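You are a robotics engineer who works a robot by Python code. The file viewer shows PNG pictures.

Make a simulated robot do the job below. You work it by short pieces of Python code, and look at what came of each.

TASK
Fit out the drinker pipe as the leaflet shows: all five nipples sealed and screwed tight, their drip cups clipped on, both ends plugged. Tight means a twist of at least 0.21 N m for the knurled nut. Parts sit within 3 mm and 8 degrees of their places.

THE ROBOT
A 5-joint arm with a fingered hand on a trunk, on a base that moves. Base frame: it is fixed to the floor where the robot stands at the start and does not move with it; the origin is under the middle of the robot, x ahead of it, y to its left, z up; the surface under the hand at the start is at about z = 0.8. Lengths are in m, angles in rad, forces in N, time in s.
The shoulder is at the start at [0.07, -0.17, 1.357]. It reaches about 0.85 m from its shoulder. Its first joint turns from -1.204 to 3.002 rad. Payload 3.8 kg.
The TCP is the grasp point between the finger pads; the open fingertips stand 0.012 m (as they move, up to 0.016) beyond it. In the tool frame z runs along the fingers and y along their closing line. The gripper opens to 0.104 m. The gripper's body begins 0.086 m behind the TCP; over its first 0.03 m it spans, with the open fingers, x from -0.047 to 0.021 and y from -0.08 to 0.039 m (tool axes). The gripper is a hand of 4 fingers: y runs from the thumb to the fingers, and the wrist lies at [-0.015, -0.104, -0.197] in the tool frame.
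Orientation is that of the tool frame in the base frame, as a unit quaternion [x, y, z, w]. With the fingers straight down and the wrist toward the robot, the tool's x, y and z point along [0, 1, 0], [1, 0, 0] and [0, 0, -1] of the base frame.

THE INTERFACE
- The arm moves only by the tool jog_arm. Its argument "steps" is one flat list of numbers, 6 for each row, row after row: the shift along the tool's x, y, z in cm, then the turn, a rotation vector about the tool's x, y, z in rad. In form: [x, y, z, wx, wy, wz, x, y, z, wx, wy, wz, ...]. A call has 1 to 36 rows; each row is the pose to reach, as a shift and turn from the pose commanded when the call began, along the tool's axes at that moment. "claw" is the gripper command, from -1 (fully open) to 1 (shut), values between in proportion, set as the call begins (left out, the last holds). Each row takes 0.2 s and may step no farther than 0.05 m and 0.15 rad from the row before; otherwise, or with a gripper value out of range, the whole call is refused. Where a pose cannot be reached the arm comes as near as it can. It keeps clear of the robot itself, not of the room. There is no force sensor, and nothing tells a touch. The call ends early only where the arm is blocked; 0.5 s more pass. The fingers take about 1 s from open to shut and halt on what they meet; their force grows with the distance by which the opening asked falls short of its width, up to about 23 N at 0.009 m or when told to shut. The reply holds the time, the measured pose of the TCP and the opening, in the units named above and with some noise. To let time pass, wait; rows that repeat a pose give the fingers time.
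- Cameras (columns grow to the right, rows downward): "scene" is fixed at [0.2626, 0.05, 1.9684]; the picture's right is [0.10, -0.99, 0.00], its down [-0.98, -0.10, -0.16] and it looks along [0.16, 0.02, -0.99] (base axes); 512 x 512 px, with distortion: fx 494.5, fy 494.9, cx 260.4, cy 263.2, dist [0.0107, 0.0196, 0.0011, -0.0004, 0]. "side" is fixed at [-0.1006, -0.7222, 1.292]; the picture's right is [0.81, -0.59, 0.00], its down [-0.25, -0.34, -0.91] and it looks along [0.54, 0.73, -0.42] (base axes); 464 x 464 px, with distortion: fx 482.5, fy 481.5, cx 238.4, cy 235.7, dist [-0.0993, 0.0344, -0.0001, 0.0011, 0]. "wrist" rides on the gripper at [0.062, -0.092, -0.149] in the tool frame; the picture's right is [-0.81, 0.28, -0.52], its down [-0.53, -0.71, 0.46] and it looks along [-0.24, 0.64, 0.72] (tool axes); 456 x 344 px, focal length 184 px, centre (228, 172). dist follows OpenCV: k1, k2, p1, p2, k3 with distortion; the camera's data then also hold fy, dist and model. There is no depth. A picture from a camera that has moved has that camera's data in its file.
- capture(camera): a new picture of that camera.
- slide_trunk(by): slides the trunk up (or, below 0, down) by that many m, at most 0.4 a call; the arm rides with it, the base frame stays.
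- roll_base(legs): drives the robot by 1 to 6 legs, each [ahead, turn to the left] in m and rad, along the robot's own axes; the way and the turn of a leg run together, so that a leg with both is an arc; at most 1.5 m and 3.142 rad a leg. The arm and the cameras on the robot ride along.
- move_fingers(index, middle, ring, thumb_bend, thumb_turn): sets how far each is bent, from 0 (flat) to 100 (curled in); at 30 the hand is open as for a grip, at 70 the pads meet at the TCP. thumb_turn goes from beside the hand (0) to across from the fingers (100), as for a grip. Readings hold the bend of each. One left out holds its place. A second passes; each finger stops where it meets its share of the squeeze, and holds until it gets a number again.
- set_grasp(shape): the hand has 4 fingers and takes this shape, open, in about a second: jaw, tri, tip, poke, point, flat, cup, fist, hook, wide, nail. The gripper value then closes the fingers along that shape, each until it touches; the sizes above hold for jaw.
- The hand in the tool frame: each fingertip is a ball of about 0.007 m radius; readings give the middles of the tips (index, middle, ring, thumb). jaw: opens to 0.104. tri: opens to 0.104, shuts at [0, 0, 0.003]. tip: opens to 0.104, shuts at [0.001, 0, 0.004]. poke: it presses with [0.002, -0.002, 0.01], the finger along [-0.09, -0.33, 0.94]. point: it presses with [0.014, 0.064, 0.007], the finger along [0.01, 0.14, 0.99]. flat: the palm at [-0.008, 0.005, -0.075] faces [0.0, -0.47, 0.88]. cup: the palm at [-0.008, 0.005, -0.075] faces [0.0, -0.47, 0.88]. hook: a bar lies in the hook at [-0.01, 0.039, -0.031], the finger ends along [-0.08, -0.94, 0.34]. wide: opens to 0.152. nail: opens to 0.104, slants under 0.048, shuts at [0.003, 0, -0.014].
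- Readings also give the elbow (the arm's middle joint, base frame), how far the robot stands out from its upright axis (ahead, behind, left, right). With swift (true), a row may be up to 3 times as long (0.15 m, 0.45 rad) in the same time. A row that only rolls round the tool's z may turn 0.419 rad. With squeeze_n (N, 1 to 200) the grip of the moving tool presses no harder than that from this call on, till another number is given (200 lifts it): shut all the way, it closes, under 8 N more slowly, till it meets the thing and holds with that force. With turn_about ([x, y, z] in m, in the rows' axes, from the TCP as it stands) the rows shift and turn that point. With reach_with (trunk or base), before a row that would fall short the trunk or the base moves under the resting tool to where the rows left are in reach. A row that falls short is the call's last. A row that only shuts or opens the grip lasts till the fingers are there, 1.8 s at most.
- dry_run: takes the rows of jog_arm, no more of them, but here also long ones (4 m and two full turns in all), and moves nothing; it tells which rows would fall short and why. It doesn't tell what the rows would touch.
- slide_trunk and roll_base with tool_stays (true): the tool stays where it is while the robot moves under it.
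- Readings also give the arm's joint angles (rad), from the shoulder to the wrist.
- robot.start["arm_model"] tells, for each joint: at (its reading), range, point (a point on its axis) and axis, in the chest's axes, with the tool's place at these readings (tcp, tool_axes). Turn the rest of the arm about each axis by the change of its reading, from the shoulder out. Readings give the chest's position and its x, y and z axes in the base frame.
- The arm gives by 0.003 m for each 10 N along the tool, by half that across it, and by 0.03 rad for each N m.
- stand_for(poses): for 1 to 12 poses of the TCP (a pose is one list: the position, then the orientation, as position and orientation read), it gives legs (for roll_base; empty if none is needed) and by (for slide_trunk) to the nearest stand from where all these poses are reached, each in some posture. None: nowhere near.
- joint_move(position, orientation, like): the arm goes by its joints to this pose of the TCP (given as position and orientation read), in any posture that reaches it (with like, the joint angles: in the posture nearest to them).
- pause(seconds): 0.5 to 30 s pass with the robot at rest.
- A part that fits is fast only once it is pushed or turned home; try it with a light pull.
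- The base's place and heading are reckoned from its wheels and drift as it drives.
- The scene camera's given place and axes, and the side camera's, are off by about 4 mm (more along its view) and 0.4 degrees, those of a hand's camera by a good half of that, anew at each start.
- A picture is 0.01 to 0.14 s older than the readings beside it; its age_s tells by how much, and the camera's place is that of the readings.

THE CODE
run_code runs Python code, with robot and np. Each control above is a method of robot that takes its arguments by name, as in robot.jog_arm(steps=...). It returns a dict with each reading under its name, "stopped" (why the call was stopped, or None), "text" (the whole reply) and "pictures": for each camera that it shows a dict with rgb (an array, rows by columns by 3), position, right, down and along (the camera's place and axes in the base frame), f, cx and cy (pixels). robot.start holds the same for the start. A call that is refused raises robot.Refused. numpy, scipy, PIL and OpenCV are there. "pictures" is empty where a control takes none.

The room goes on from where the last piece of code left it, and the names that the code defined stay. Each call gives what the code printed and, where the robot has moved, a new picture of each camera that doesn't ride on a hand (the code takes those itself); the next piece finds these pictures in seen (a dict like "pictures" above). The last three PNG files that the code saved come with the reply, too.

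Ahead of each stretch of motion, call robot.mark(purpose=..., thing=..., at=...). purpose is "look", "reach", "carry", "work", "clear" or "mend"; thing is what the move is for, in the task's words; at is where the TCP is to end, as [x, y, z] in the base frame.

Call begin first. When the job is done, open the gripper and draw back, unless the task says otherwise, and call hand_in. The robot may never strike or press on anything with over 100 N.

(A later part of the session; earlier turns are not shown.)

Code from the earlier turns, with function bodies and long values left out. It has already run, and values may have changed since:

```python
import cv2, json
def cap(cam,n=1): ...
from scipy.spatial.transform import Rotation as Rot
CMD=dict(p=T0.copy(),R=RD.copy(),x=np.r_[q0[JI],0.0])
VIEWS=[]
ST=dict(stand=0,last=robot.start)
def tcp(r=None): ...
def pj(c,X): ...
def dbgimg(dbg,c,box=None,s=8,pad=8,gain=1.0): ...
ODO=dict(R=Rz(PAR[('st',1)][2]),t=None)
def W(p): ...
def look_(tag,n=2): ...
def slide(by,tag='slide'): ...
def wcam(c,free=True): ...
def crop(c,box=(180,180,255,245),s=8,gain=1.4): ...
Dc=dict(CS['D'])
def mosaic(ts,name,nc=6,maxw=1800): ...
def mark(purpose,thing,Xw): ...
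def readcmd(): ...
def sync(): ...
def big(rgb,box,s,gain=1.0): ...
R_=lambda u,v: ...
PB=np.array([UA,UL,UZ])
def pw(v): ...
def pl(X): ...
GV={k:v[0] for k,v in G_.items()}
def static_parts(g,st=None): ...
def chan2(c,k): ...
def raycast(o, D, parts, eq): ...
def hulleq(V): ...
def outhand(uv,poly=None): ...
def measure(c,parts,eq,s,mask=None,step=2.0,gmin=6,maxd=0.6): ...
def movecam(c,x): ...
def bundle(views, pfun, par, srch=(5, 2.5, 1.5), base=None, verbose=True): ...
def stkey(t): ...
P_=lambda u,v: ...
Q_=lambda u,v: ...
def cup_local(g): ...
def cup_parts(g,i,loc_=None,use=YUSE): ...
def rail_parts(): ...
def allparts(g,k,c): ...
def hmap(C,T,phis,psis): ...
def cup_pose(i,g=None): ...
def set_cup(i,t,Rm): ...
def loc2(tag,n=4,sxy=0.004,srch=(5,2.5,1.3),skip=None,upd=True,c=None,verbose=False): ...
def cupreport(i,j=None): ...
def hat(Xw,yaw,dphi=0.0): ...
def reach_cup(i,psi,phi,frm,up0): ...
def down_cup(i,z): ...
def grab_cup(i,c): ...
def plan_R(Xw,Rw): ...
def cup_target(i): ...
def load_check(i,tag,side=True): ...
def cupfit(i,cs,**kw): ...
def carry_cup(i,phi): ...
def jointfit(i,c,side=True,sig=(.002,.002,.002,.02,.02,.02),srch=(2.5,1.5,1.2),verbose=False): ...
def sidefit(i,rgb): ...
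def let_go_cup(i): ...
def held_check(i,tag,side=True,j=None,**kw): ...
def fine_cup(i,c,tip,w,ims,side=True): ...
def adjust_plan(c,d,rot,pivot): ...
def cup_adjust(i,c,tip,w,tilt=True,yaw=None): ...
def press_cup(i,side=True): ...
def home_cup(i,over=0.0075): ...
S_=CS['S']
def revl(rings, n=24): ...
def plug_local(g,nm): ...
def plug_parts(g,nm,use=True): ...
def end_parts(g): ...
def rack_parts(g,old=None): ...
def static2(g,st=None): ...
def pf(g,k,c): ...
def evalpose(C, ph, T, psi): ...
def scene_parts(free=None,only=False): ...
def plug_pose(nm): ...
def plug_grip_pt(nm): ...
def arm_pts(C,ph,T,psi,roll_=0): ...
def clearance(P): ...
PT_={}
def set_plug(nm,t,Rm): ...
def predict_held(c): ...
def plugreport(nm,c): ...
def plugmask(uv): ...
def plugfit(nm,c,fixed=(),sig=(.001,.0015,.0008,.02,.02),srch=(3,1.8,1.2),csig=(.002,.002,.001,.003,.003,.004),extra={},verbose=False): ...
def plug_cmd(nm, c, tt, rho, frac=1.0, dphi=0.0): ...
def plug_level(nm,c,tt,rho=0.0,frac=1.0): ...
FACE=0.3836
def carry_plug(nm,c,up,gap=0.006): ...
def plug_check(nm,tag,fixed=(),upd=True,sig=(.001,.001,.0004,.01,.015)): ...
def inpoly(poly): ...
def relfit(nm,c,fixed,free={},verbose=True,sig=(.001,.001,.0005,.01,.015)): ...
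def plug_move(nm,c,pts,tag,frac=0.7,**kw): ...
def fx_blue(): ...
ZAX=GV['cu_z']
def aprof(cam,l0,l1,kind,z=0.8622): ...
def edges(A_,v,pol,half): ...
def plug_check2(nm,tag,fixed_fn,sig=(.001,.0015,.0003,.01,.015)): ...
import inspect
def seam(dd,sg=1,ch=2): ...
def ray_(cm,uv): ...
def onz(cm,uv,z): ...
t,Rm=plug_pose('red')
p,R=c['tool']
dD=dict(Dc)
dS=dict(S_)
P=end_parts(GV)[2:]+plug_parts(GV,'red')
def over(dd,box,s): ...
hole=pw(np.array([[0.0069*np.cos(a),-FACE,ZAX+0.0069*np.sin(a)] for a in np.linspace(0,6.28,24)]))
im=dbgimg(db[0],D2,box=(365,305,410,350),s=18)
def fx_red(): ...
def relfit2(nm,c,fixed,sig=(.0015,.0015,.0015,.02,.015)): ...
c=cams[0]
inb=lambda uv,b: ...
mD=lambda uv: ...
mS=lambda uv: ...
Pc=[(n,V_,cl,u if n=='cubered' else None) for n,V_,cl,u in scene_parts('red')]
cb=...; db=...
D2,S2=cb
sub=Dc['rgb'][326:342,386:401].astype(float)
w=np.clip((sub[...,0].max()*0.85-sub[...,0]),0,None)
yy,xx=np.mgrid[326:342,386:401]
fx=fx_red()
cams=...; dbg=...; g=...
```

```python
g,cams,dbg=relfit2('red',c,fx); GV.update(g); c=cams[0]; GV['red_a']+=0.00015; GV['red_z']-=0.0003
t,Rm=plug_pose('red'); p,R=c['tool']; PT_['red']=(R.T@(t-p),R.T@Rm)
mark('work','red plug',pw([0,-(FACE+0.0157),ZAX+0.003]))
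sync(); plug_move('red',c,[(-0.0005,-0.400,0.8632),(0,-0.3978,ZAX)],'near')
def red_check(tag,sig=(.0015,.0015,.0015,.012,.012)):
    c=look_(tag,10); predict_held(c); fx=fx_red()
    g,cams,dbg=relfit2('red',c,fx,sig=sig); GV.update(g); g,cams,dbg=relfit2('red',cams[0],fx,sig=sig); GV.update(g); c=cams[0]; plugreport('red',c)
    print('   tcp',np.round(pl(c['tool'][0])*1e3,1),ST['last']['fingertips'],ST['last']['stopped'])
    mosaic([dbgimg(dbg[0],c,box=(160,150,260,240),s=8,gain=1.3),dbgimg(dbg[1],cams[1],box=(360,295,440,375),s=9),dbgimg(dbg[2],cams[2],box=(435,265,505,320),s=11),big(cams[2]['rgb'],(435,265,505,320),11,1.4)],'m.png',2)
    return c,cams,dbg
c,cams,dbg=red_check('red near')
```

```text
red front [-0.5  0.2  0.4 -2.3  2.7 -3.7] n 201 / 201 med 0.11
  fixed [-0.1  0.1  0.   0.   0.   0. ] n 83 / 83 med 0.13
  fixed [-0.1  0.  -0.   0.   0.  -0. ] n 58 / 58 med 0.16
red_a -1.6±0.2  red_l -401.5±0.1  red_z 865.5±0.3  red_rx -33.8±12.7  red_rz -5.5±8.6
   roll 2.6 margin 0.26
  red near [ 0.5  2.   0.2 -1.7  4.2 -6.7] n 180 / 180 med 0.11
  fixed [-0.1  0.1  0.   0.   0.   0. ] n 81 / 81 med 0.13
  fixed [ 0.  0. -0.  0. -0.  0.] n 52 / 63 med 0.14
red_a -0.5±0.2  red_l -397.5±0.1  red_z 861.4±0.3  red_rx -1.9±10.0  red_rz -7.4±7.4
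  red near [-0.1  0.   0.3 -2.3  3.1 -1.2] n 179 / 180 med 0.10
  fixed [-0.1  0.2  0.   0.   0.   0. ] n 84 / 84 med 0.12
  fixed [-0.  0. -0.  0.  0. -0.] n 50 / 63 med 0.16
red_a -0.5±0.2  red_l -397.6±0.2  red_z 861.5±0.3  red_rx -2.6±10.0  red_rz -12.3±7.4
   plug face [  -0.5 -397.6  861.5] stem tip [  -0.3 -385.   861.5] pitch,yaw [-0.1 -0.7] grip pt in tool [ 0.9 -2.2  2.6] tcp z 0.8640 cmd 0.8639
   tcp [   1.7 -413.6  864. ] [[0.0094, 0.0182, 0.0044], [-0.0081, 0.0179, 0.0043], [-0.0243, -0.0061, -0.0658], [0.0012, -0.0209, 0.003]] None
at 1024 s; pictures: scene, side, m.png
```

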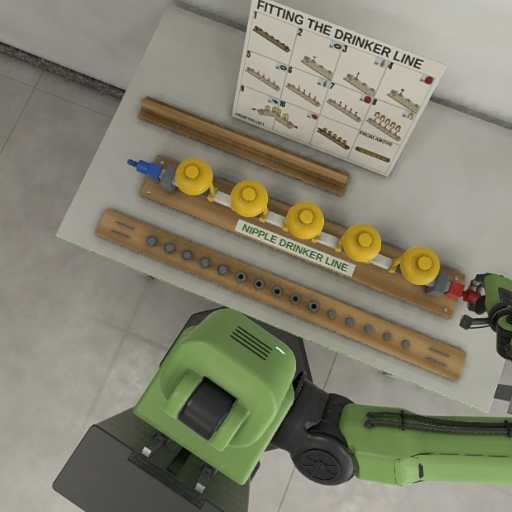

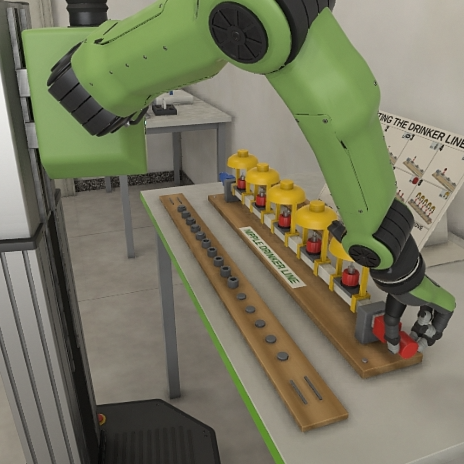

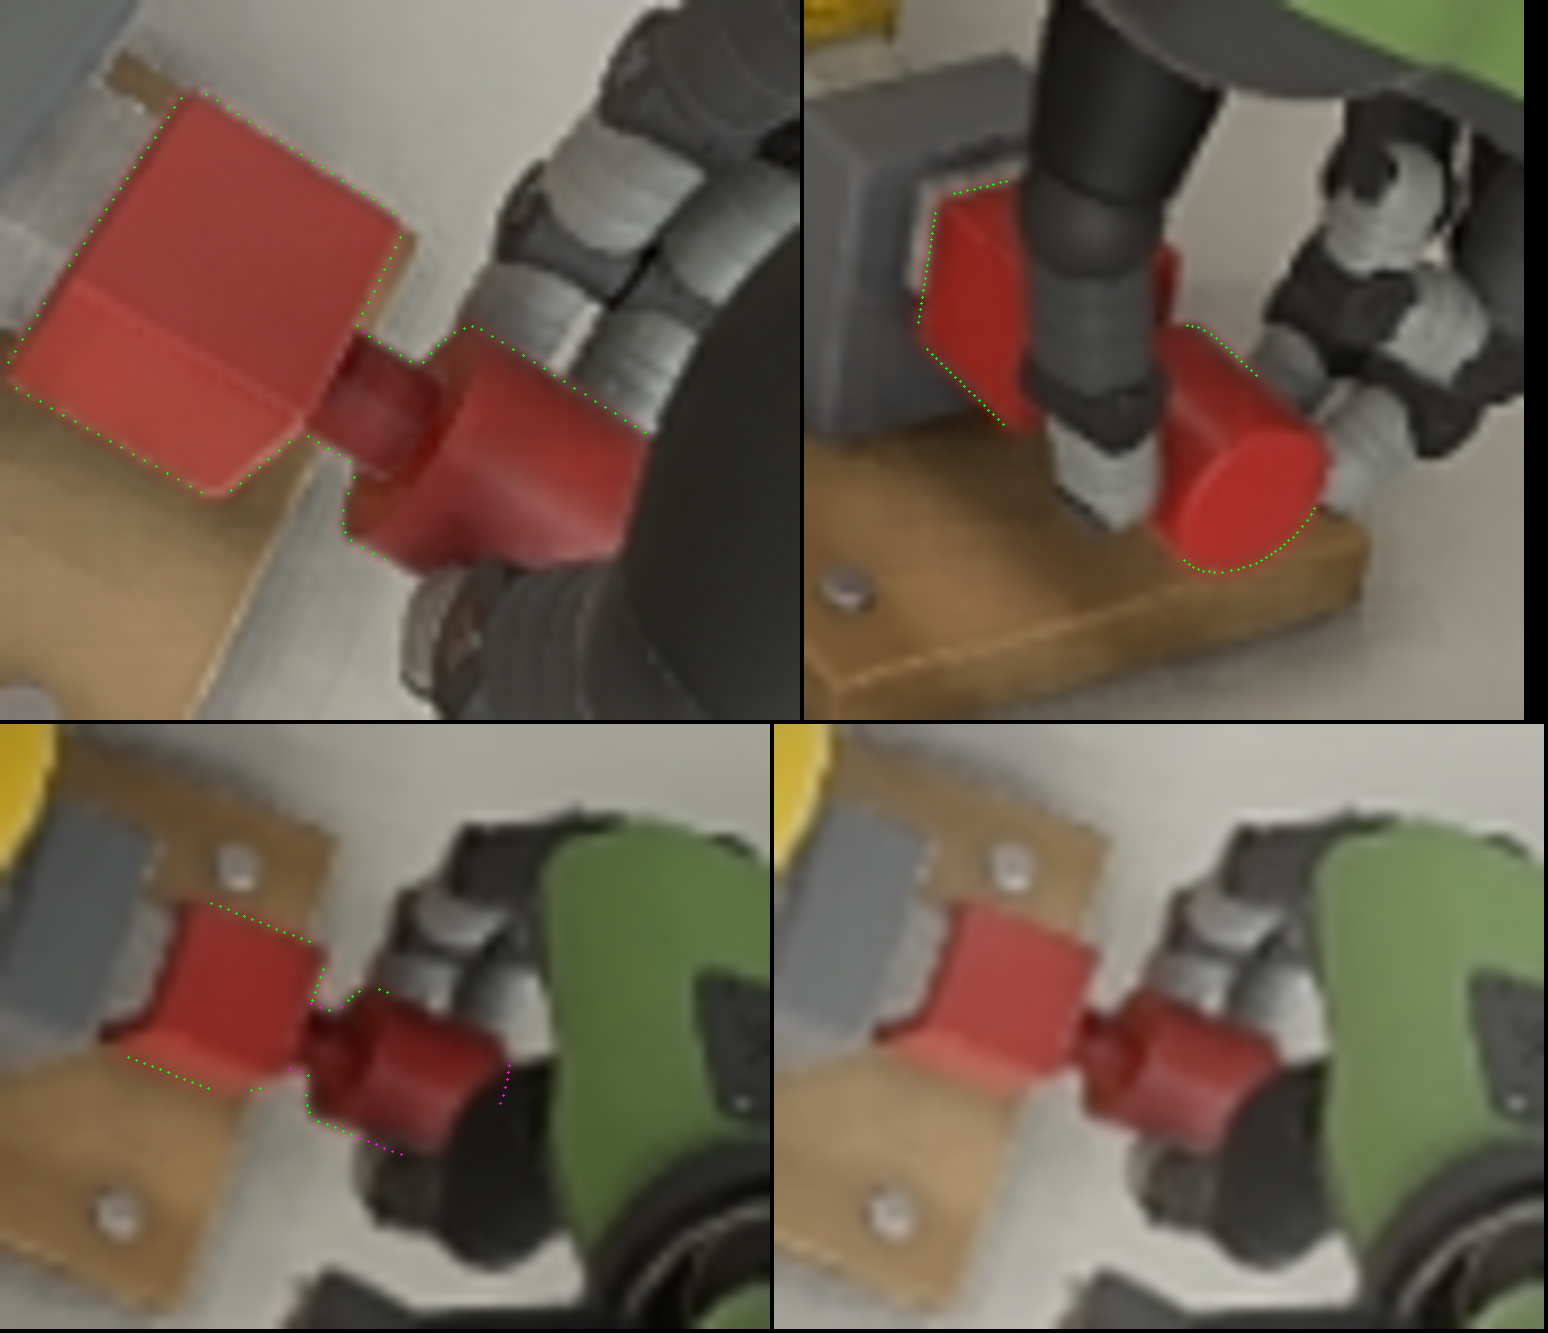

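```python
t,Rm=plug_pose('red'); p,R=c['tool']; PT_['red']=(R.T@(t-p),R.T@Rm)
plug_move('red',c,[(-0.0001,-0.3968,0.8623),(-0.0001,-0.3950,0.8623),(-0.0001,-0.3930,0.8623),(-0.0001,-0.3910,0.8623)],'enter',frac=0.5)
mS=lambda uv:inb(uv,(446,279,473,310))&~((uv[:,0]<451)&(uv[:,1]<294))&~((uv[:,0]>466)&(uv[:,1]>298.5))&~((uv[:,1]<295)&(uv[:,0]>465))
mD=lambda uv:inb(uv,(370,313,430,365))&((uv[:,0]<380.5)|((uv[:,0]>399.5)&(uv[:,1]>326)&~((uv[:,0]>407)&(uv[:,1]<348.5))))
c,cams,dbg=red_check('red in1')
```

```text
roll 0.5 margin 0.26
  red in1 [-0.1  1.3  0.4 -0.9  4.  -3.1] n 172 / 172 med 0.16
  fixed [-0.2  0.2 -0.   0.   0.   0. ] n 76 / 76 med 0.13
  fixed [-0.1 -0.  -0.   0.   0.  -0. ] n 33 / 36 med 0.14
red_a 0.8±0.2  red_l -393.5±0.2  red_z 861.9±0.3  red_rx -4.7±10.1  red_rz 14.9±7.9
  red in1 [-0.1  0.   0.1  0.2  2.9 -0.3] n 164 / 165 med 0.12
  fixed [-0.2  0.2 -0.   0.   0.   0. ] n 77 / 77 med 0.05
  fixed [-0.1  0.  -0.   0.   0.  -0. ] n 32 / 35 med 0.15
red_a 0.7±0.2  red_l -393.6±0.2  red_z 861.8±0.3  red_rx -10.5±10.1  red_rz 18.8±7.8
   plug face [   0.7 -393.6  861.8] stem tip [   0.5 -381.   861.7] pitch,yaw [-0.6  1.1] grip pt in tool [ 0.1 -2.1  2.9] tcp z 0.8647 cmd 0.8647
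   tcp [   3.3 -408.9  864.7] [[0.0094, 0.0182, 0.0044], [-0.0081, 0.0179, 0.0043], [-0.0243, -0.0061, -0.0658], [-0.0006, -0.0217, 0.0031]] None
at 1025 s; pictures: scene, side, m.png
```

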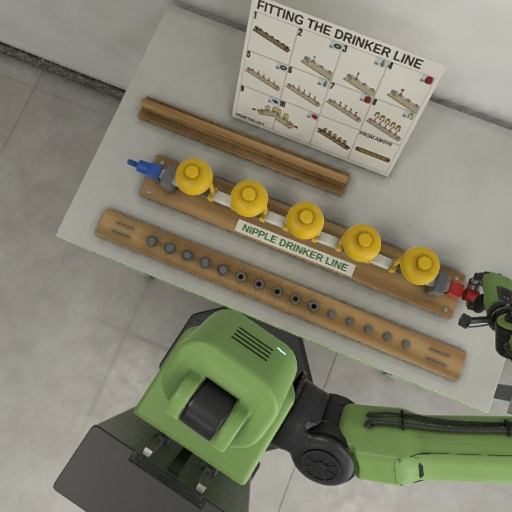

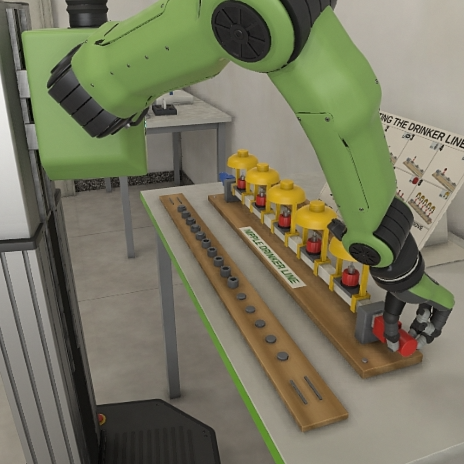

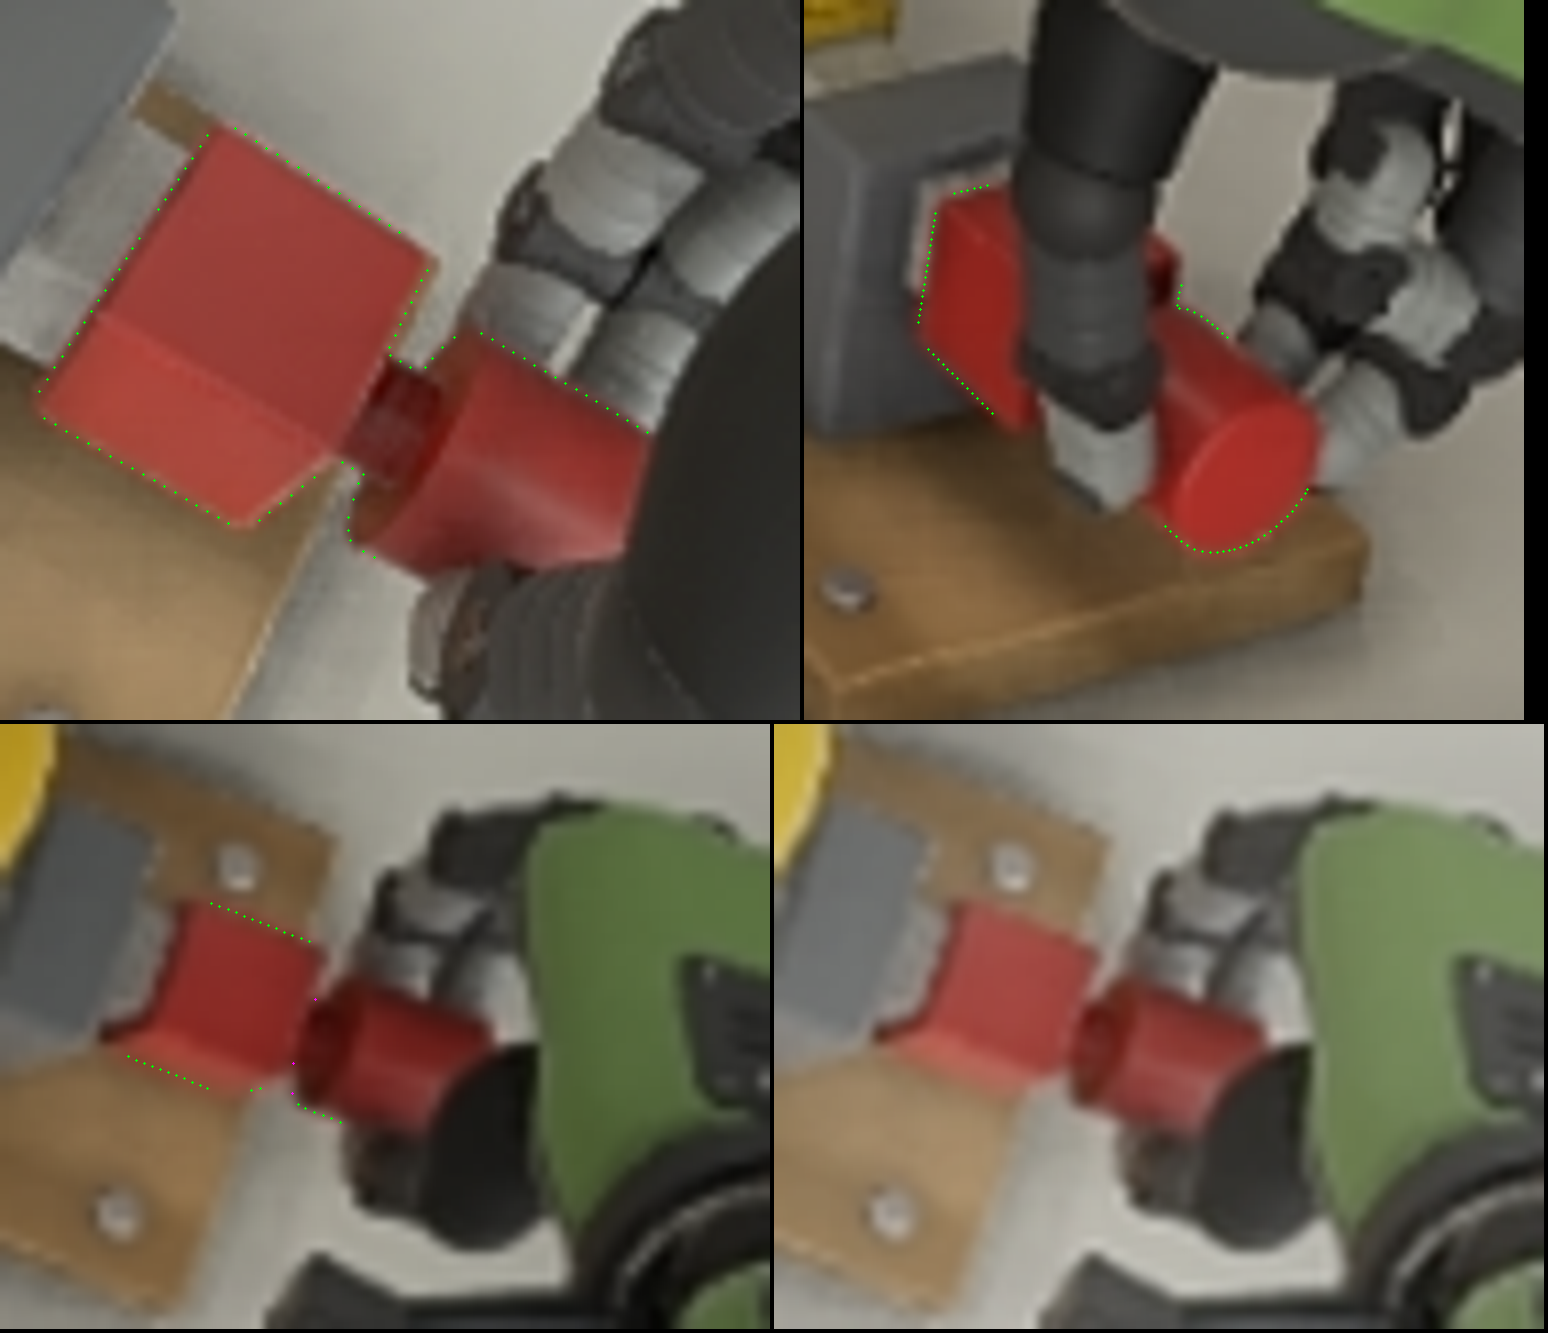

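```python
t,Rm=plug_pose('red'); p,R=c['tool']; PT_['red']=(R.T@(t-p),R.T@Rm)
plug_move('red',c,[(0.0002,-0.3918,0.8621),(0.0,-0.3898,0.8622),(0.0,-0.3876,0.8622)],'push',frac=0.5)
mS=lambda uv:inb(uv,(446,279,470,310))&~((uv[:,0]<451)&(uv[:,1]<294))&~((uv[:,0]>463)&(uv[:,1]>297.5))&~((uv[:,1]<295)&(uv[:,0]>463))
mD=lambda uv:inb(uv,(370,313,430,365))&((uv[:,0]<379)|((uv[:,0]>398)&(uv[:,1]>325)&~((uv[:,0]>405)&(uv[:,1]<346.5))))
c,cams,dbg=red_check('red in2')
```

```text
roll 0.0 margin 0.26
  red in2 [ 0.3  1.2 -0.   2.3  3.2 -3.5] n 154 / 154 med 0.18
  fixed [-0.1  0.1  0.   0.   0.   0. ] n 72 / 72 med 0.13
  fixed [-0.  0. -0.  0.  0. -0.] n 32 / 32 med 0.14
red_a 0.3±0.2  red_l -389.9±0.2  red_z 861.9±0.4  red_rx -15.1±10.3  red_rz 21.9±9.3
  red in2 [ 0.2  0.1 -0.4  1.   2.8  0.2] n 153 / 153 med 0.16
  fixed [-0.1  0.1 -0.   0.   0.   0. ] n 70 / 70 med 0.12
  fixed [-0.  0. -0.  0.  0. -0.] n 32 / 32 med 0.13
red_a 0.3±0.2  red_l -389.8±0.2  red_z 861.7±0.3  red_rx -16.3±10.4  red_rz 22.6±9.2
   plug face [   0.3 -389.8  861.7] stem tip [   0.  -377.2  861.5] pitch,yaw [-0.9  1.3] grip pt in tool [-0.6 -2.5  2.1] tcp z 0.8640 cmd 0.8650
   tcp [   3.3 -404.3  864. ] [[0.0094, 0.0182, 0.0044], [-0.0081, 0.0179, 0.0043], [-0.0243, -0.0061, -0.0658], [-0.0001, -0.0208, 0.0033]] None
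at 1026 s; pictures: scene, side, m.png
```

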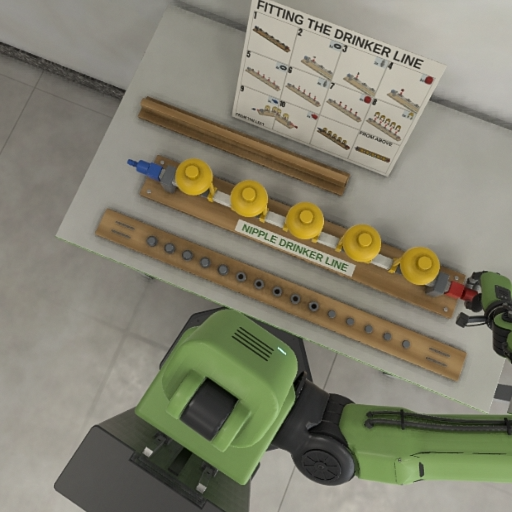

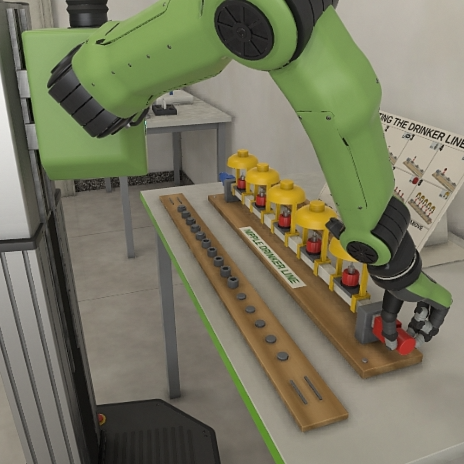

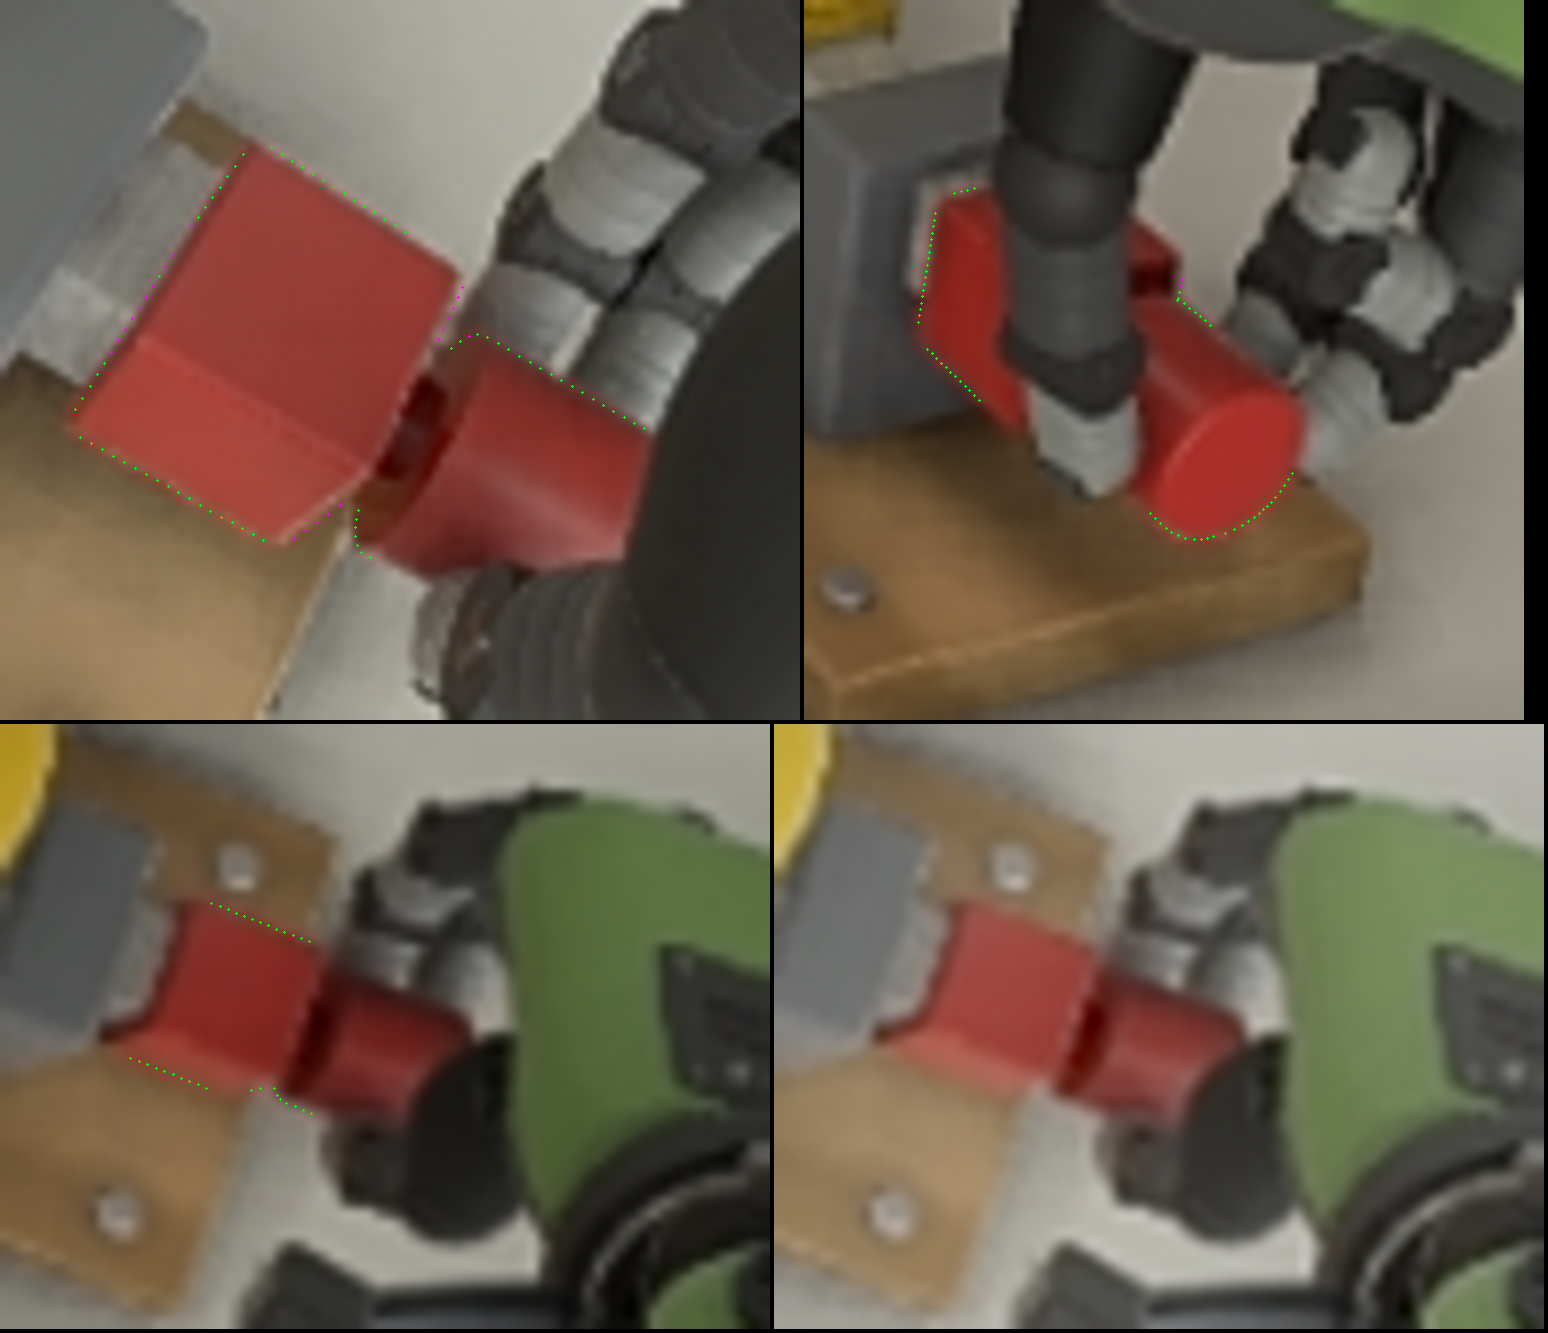

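```python
t,Rm=plug_pose('red'); p,R=c['tool']; PT_['red']=(R.T@(t-p),R.T@Rm)
plug_move('red',c,[(0.0001,l_,0.8621) for l_ in (-0.3878,-0.3858,-0.3838,-0.3818,-0.3800)],'press',frac=0.4)
mS=lambda uv:inb(uv,(446,279,468,310))&~((uv[:,0]<451)&(uv[:,1]<294))&~((uv[:,0]>460)&(uv[:,1]>296.5))&~((uv[:,1]<295)&(uv[:,0]>461))
mD=lambda uv:inb(uv,(370,313,430,365))&((uv[:,0]<377)|((uv[:,0]>395)&(uv[:,1]>322)&~((uv[:,0]>402)&(uv[:,1]<343.5))))
# the plug cannot be past the face: start the fit there
def red_check(tag,sig=(.001,.002,.001,.012,.012)):
    c=look_(tag,10); GV.update(red_a=0.0,red_l=-FACE-0.0005,red_z=ZAX,red_rx=0.0,red_rz=0.0); fx=fx_red()
    g,cams,dbg=relfit2('red',c,fx,sig=sig); GV.update(g); g,cams,dbg=relfit2('red',cams[0],fx,sig=sig); GV.update(g); c=cams[0]; plugreport('red',c)
    print('   tcp',np.round(pl(c['tool'][0])*1e3,1),ST['last']['fingertips'],ST['last']['stopped'],'seam',np.round(seam(cams[2],-1,0)).astype(int))
    mosaic([dbgimg(dbg[0],c,box=(160,150,260,240),s=8,gain=1.3),dbgimg(dbg[1],cams[1],box=(360,295,440,375),s=9),crop(c,(180,165,250,225),11,1.4),big(cams[2]['rgb'],(435,265,505,320),11,1.4)],'m.png',2)
    return c,cams,dbg
c,cams,dbg=red_check('red in3')
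```

```text
roll 0.6 margin 0.26
  red in3 [-0.3  0.2 -0.1  1.1  3.  -4. ] n 130 / 142 med 0.11
  fixed [-0.2  0.2 -0.1  0.   0.   0. ] n 68 / 68 med 0.07
  fixed [-0. -0.  0. -0.  0. -0.] n 23 / 23 med 0.06
red_a 0.9±0.3  red_l -388.9±0.3  red_z 862.5±0.4  red_rx -9.7±11.0  red_rz 13.1±10.7
  red in3 [-0.1 -0.   0.2 -0.1  1.9 -0.4] n 126 / 140 med 0.12
  fixed [-0.2  0.1 -0.1  0.   0.   0. ] n 68 / 68 med 0.06
  fixed [-0. -0. -0.  0.  0. -0.] n 26 / 26 med 0.05
red_a 0.7±0.3  red_l -389.1±0.4  red_z 862.5±0.5  red_rx -16.1±10.9  red_rz 21.2±10.5
   plug face [   0.7 -389.1  862.5] stem tip [   0.5 -376.5  862.3] pitch,yaw [-0.9  1.2] grip pt in tool [-4.9 -2.8  2. ] tcp z 0.8647 cmd 0.8652
   tcp [   4.  -399.5  864.7] [[0.0089, 0.017, 0.0037], [-0.0081, 0.0168, 0.0034], [-0.0243, -0.0061, -0.0658], [-0.0055, -0.0216, 0.0024]] None seam [127 126 125 124 122 122 122 114  94  71  58  58  65  75  86  99 107]
at 1027 s; pictures: scene, side, m.png
```

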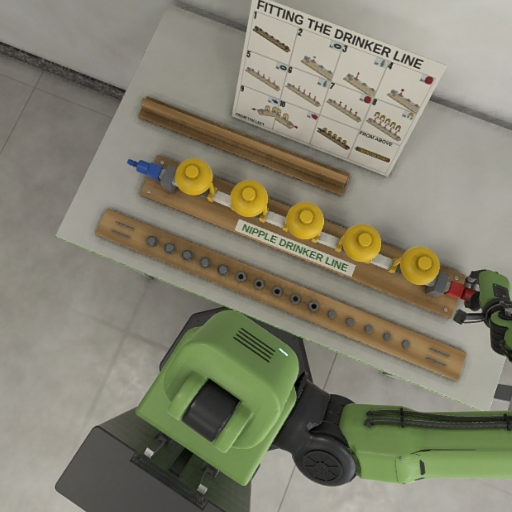

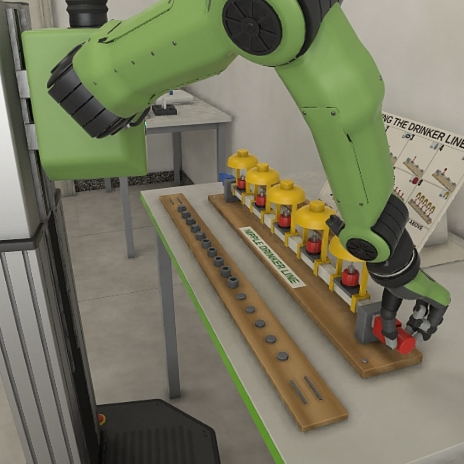

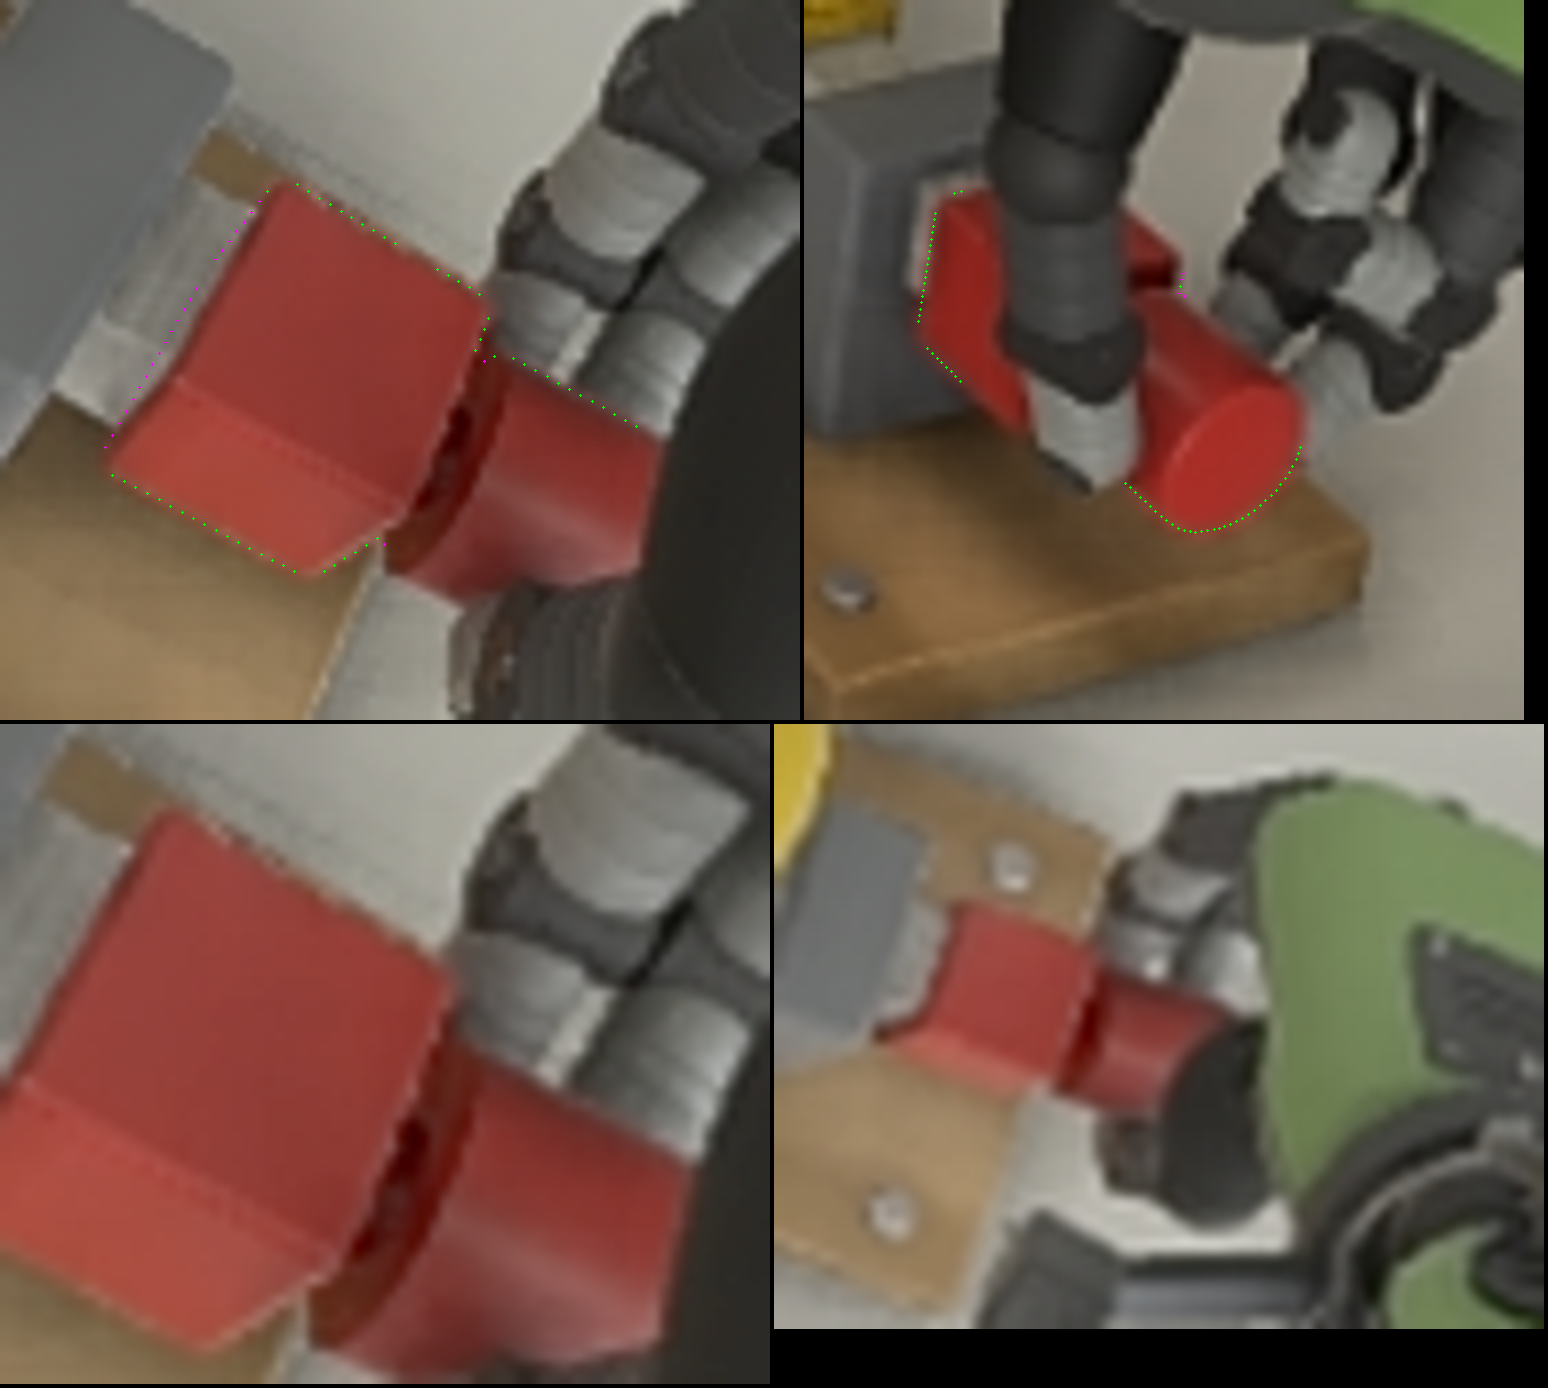

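```python
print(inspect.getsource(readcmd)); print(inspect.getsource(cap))
def defl(n=25):
    rs=[robot.capture(camera='wrist') for _ in range(n)]
    Ps=np.array([tcp(r)[0] for r in rs]); Rm=Rot.from_matrix(np.array([tcp(r)[1] for r in rs])).mean().as_matrix()
    p,R=readcmd(); d=PB@ODO['R']@(Ps.mean(0)-p); w=PB@ODO['R']@Rot.from_matrix(Rm@R.T).as_rotvec()
    print('   deflection a,l,z mm',np.round(d*1e3,1),'turn mrad',np.round(w*1e3,1),'sd',np.round(Ps.std(0)*1e3,1),'joints',np.round(np.mean([r['joint angles'] for r in rs],0),4),'cmd',np.round(CMD['x'],4)); return d,w
defl()
for v in VIEWS[-6:]:
    cc=wcam(v); print(v['tag'],np.round(pl(cc['tool'][0])*1e3,1),v['r']['fingertips'][3],v['r']['joint angles'])
```

```text
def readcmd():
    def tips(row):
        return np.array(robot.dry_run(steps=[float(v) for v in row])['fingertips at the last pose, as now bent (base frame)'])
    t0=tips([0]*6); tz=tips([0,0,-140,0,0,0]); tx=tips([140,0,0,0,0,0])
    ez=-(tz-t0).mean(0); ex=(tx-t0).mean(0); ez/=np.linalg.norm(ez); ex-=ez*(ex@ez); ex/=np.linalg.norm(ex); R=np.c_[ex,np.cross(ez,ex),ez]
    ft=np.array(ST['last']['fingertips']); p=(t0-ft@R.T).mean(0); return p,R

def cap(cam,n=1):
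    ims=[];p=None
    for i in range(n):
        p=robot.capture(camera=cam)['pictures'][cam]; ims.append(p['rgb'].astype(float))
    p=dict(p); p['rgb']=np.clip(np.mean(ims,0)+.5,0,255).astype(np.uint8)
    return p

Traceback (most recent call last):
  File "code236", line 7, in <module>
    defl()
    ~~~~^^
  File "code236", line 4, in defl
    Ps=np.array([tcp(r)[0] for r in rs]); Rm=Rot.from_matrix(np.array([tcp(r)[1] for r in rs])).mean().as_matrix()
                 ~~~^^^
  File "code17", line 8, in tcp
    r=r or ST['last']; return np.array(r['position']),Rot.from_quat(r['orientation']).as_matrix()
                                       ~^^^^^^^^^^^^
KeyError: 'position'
at 1027 s; pictures: none, as the robot has not moved
```

```python
def defl(n=25):
    ps=[robot.capture(camera='wrist')['pictures']['wrist'] for _ in range(n)]
    pos=np.array([q['position'] for q in ps]); Rc=Rot.from_matrix(np.array([np.c_[q['right'],q['down'],q['along']] for q in ps])).mean().as_matrix()
    p,R=readcmd(); p1,R1=tcp(ST['last'])
    print('   last reading - aim (a,l,z mm)',np.round(PB@ODO['R']@(p1-p)*1e3,1),'turn mrad',np.round(PB@ODO['R']@Rot.from_matrix(R1@R.T).as_rotvec()*1e3,1))
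    print('   cam in aim frame',np.round(R.T@(pos.mean(0)-p)*1e3,1),'sd',np.round(pos.std(0)*1e3,2),'cam in reading frame',np.round(R1.T@(pos.mean(0)-p1)*1e3,1))
    print('   aim in pipe frame',np.round(pl(W(p))*1e3,1),'joints',ST['last']['joint angles'],'cmd',np.round(CMD['x'],3))
defl(10)
for v in VIEWS[-6:]:
    cc=wcam(v,False); print(v['tag'],np.round(pl(cc['tool'][0])*1e3,1),v['r']['fingertips'][3],v['r']['joint angles'],v['r']['robot x, y, heading'],v['r']['chest position'])
```

```text
last reading - aim (a,l,z mm) [ 1.5 -6.6 -1. ] turn mrad [-6.2 -9.2 -9.6]
   cam in aim frame [  56.3  -90.5 -148.6] sd [0. 0. 0.] cam in reading frame [  61.2  -91.2 -150.5]
   aim in pipe frame [   3.  -392.9  864.1] joints [-0.892, 2.243, 0.0, 1.925, 0.0, -0.199, 2.121] cmd [-0.893  2.249  1.935 -0.195  2.124  0.336]
red above [   1.1 -417.3  954.3] [0.0001, -0.0215, 0.003] [-0.86, 2.142, 0.0, 1.915, 0.0, -0.206, 1.991] [0.1547, 0.1129, -0.463] [0.1516, 0.1138, 1.2881]
red front [   1.6 -417.3  866.2] [0.0001, -0.0215, 0.003] [-0.86, 2.14, 0.0, 1.915, 0.0, -0.206, 1.99] [0.1547, 0.1129, -0.463] [0.1512, 0.1127, 1.2012]
red near [   1.9 -415.7  862.4] [0.0012, -0.0209, 0.003] [-0.89, 2.192, 0.0, 1.885, 0.0, -0.159, 2.053] [0.1547, 0.1129, -0.463] [0.1515, 0.1123, 1.2012]
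red in1 [   3.8 -410.2  862.9] [-0.0006, -0.0217, 0.0031] [-0.885, 2.204, 0.0, 1.895, 0.0, -0.159, 2.061] [0.1547, 0.1129, -0.463] [0.1507, 0.1122, 1.1991]
red in2 [   3.2 -405.8  862.4] [-0.0001, -0.0208, 0.0033] [-0.885, 2.213, 0.0, 1.911, 0.0, -0.178, 2.072] [0.1547, 0.1129, -0.463] [0.1509, 0.1118, 1.1991]
red in3 [   4.5 -399.5  863.1] [-0.0055, -0.0216, 0.0024] [-0.892, 2.243, 0.0, 1.925, 0.0, -0.199, 2.121] [0.1547, 0.1129, -0.463] [0.1514, 0.1103, 1.1987]
at 1027 s; pictures: scene, side
```

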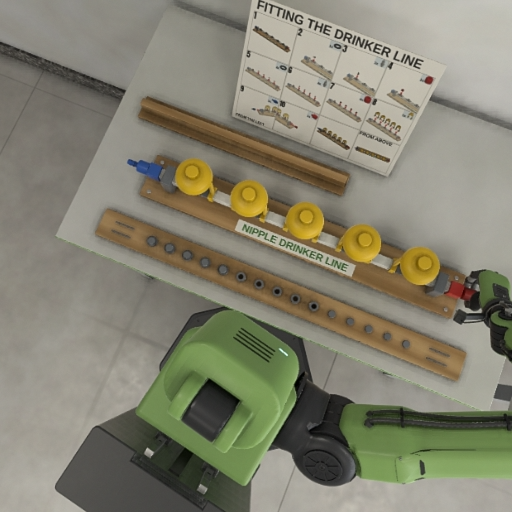

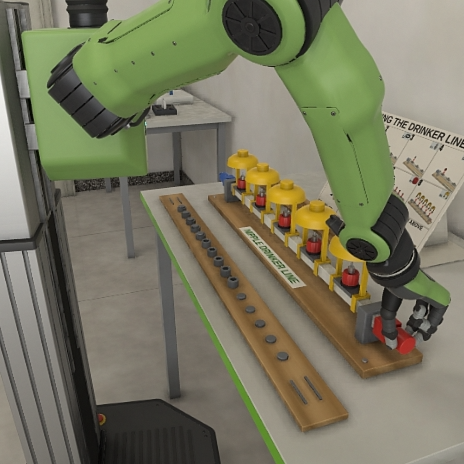

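```python
t0=pl(plug_pose('red')[0]); mark('work','red plug',pw([0,-(FACE+0.011),ZAX+0.003]))
plug_move('red',c,[(t0[0]-da,t0[1],t0[2]) for da in (0.0011,0.0022,0.0033)],'straighten',frac=0.8)
c,cams,dbg=red_check('red in4'); defl(1)
```

```text
roll -0.8 margin 0.27
  red in4 [-0.9  0.6  0.8  0.9  2.8 -3.2] n 124 / 138 med 0.13
  fixed [-0.2  0.2 -0.1  0.   0.   0. ] n 66 / 67 med 0.06
  fixed [-0.1  0.  -0.   0.   0.  -0. ] n 27 / 27 med 0.13
red_a 0.4±0.4  red_l -388.1±0.5  red_z 862.8±0.6  red_rx -6.5±10.9  red_rz 5.2±10.4
  red in4 [-0.2 -0.   0.3 -0.2  2.1 -0.7] n 121 / 139 med 0.10
  fixed [-0.1  0.1 -0.   0.   0.   0. ] n 66 / 66 med 0.05
  fixed [-0.1  0.  -0.   0.   0.  -0. ] n 25 / 25 med 0.13
red_a 0.1±0.3  red_l -388.4±0.4  red_z 863.1±0.5  red_rx -11.0±10.9  red_rz 7.7±10.5
   plug face [   0.1 -388.4  863.1] stem tip [  -0.  -375.9  863. ] pitch,yaw [-0.6  0.4] grip pt in tool [-4.7 -1.7  2.3] tcp z 0.8656 cmd 0.8651
   tcp [   2.1 -399.1  865.6] [[0.0094, 0.0183, 0.0041], [-0.0081, 0.0168, 0.0034], [-0.0243, -0.0061, -0.0658], [-0.0042, -0.0204, 0.0013]] None seam [126 125 124 123 121 121 121 113  92  69  58  60  70  81  90  95  97]
   last reading - aim (a,l,z mm) [ 3.8 -6.3 -1. ] turn mrad [-10.5  -6.3  -9. ]
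   cam in aim frame [  56.8  -89.5 -149.3] sd [0. 0. 0.] cam in reading frame [  60.7  -93.  -151.1]
   aim in pipe frame [  -0.5 -393.1  864. ] joints [-0.887, 2.215, 0.0, 1.941, 0.0, -0.22, 2.112] cmd [-0.883  2.216  1.949 -0.209  2.114  0.336]
at 1028 s; pictures: scene, side, m.png
```

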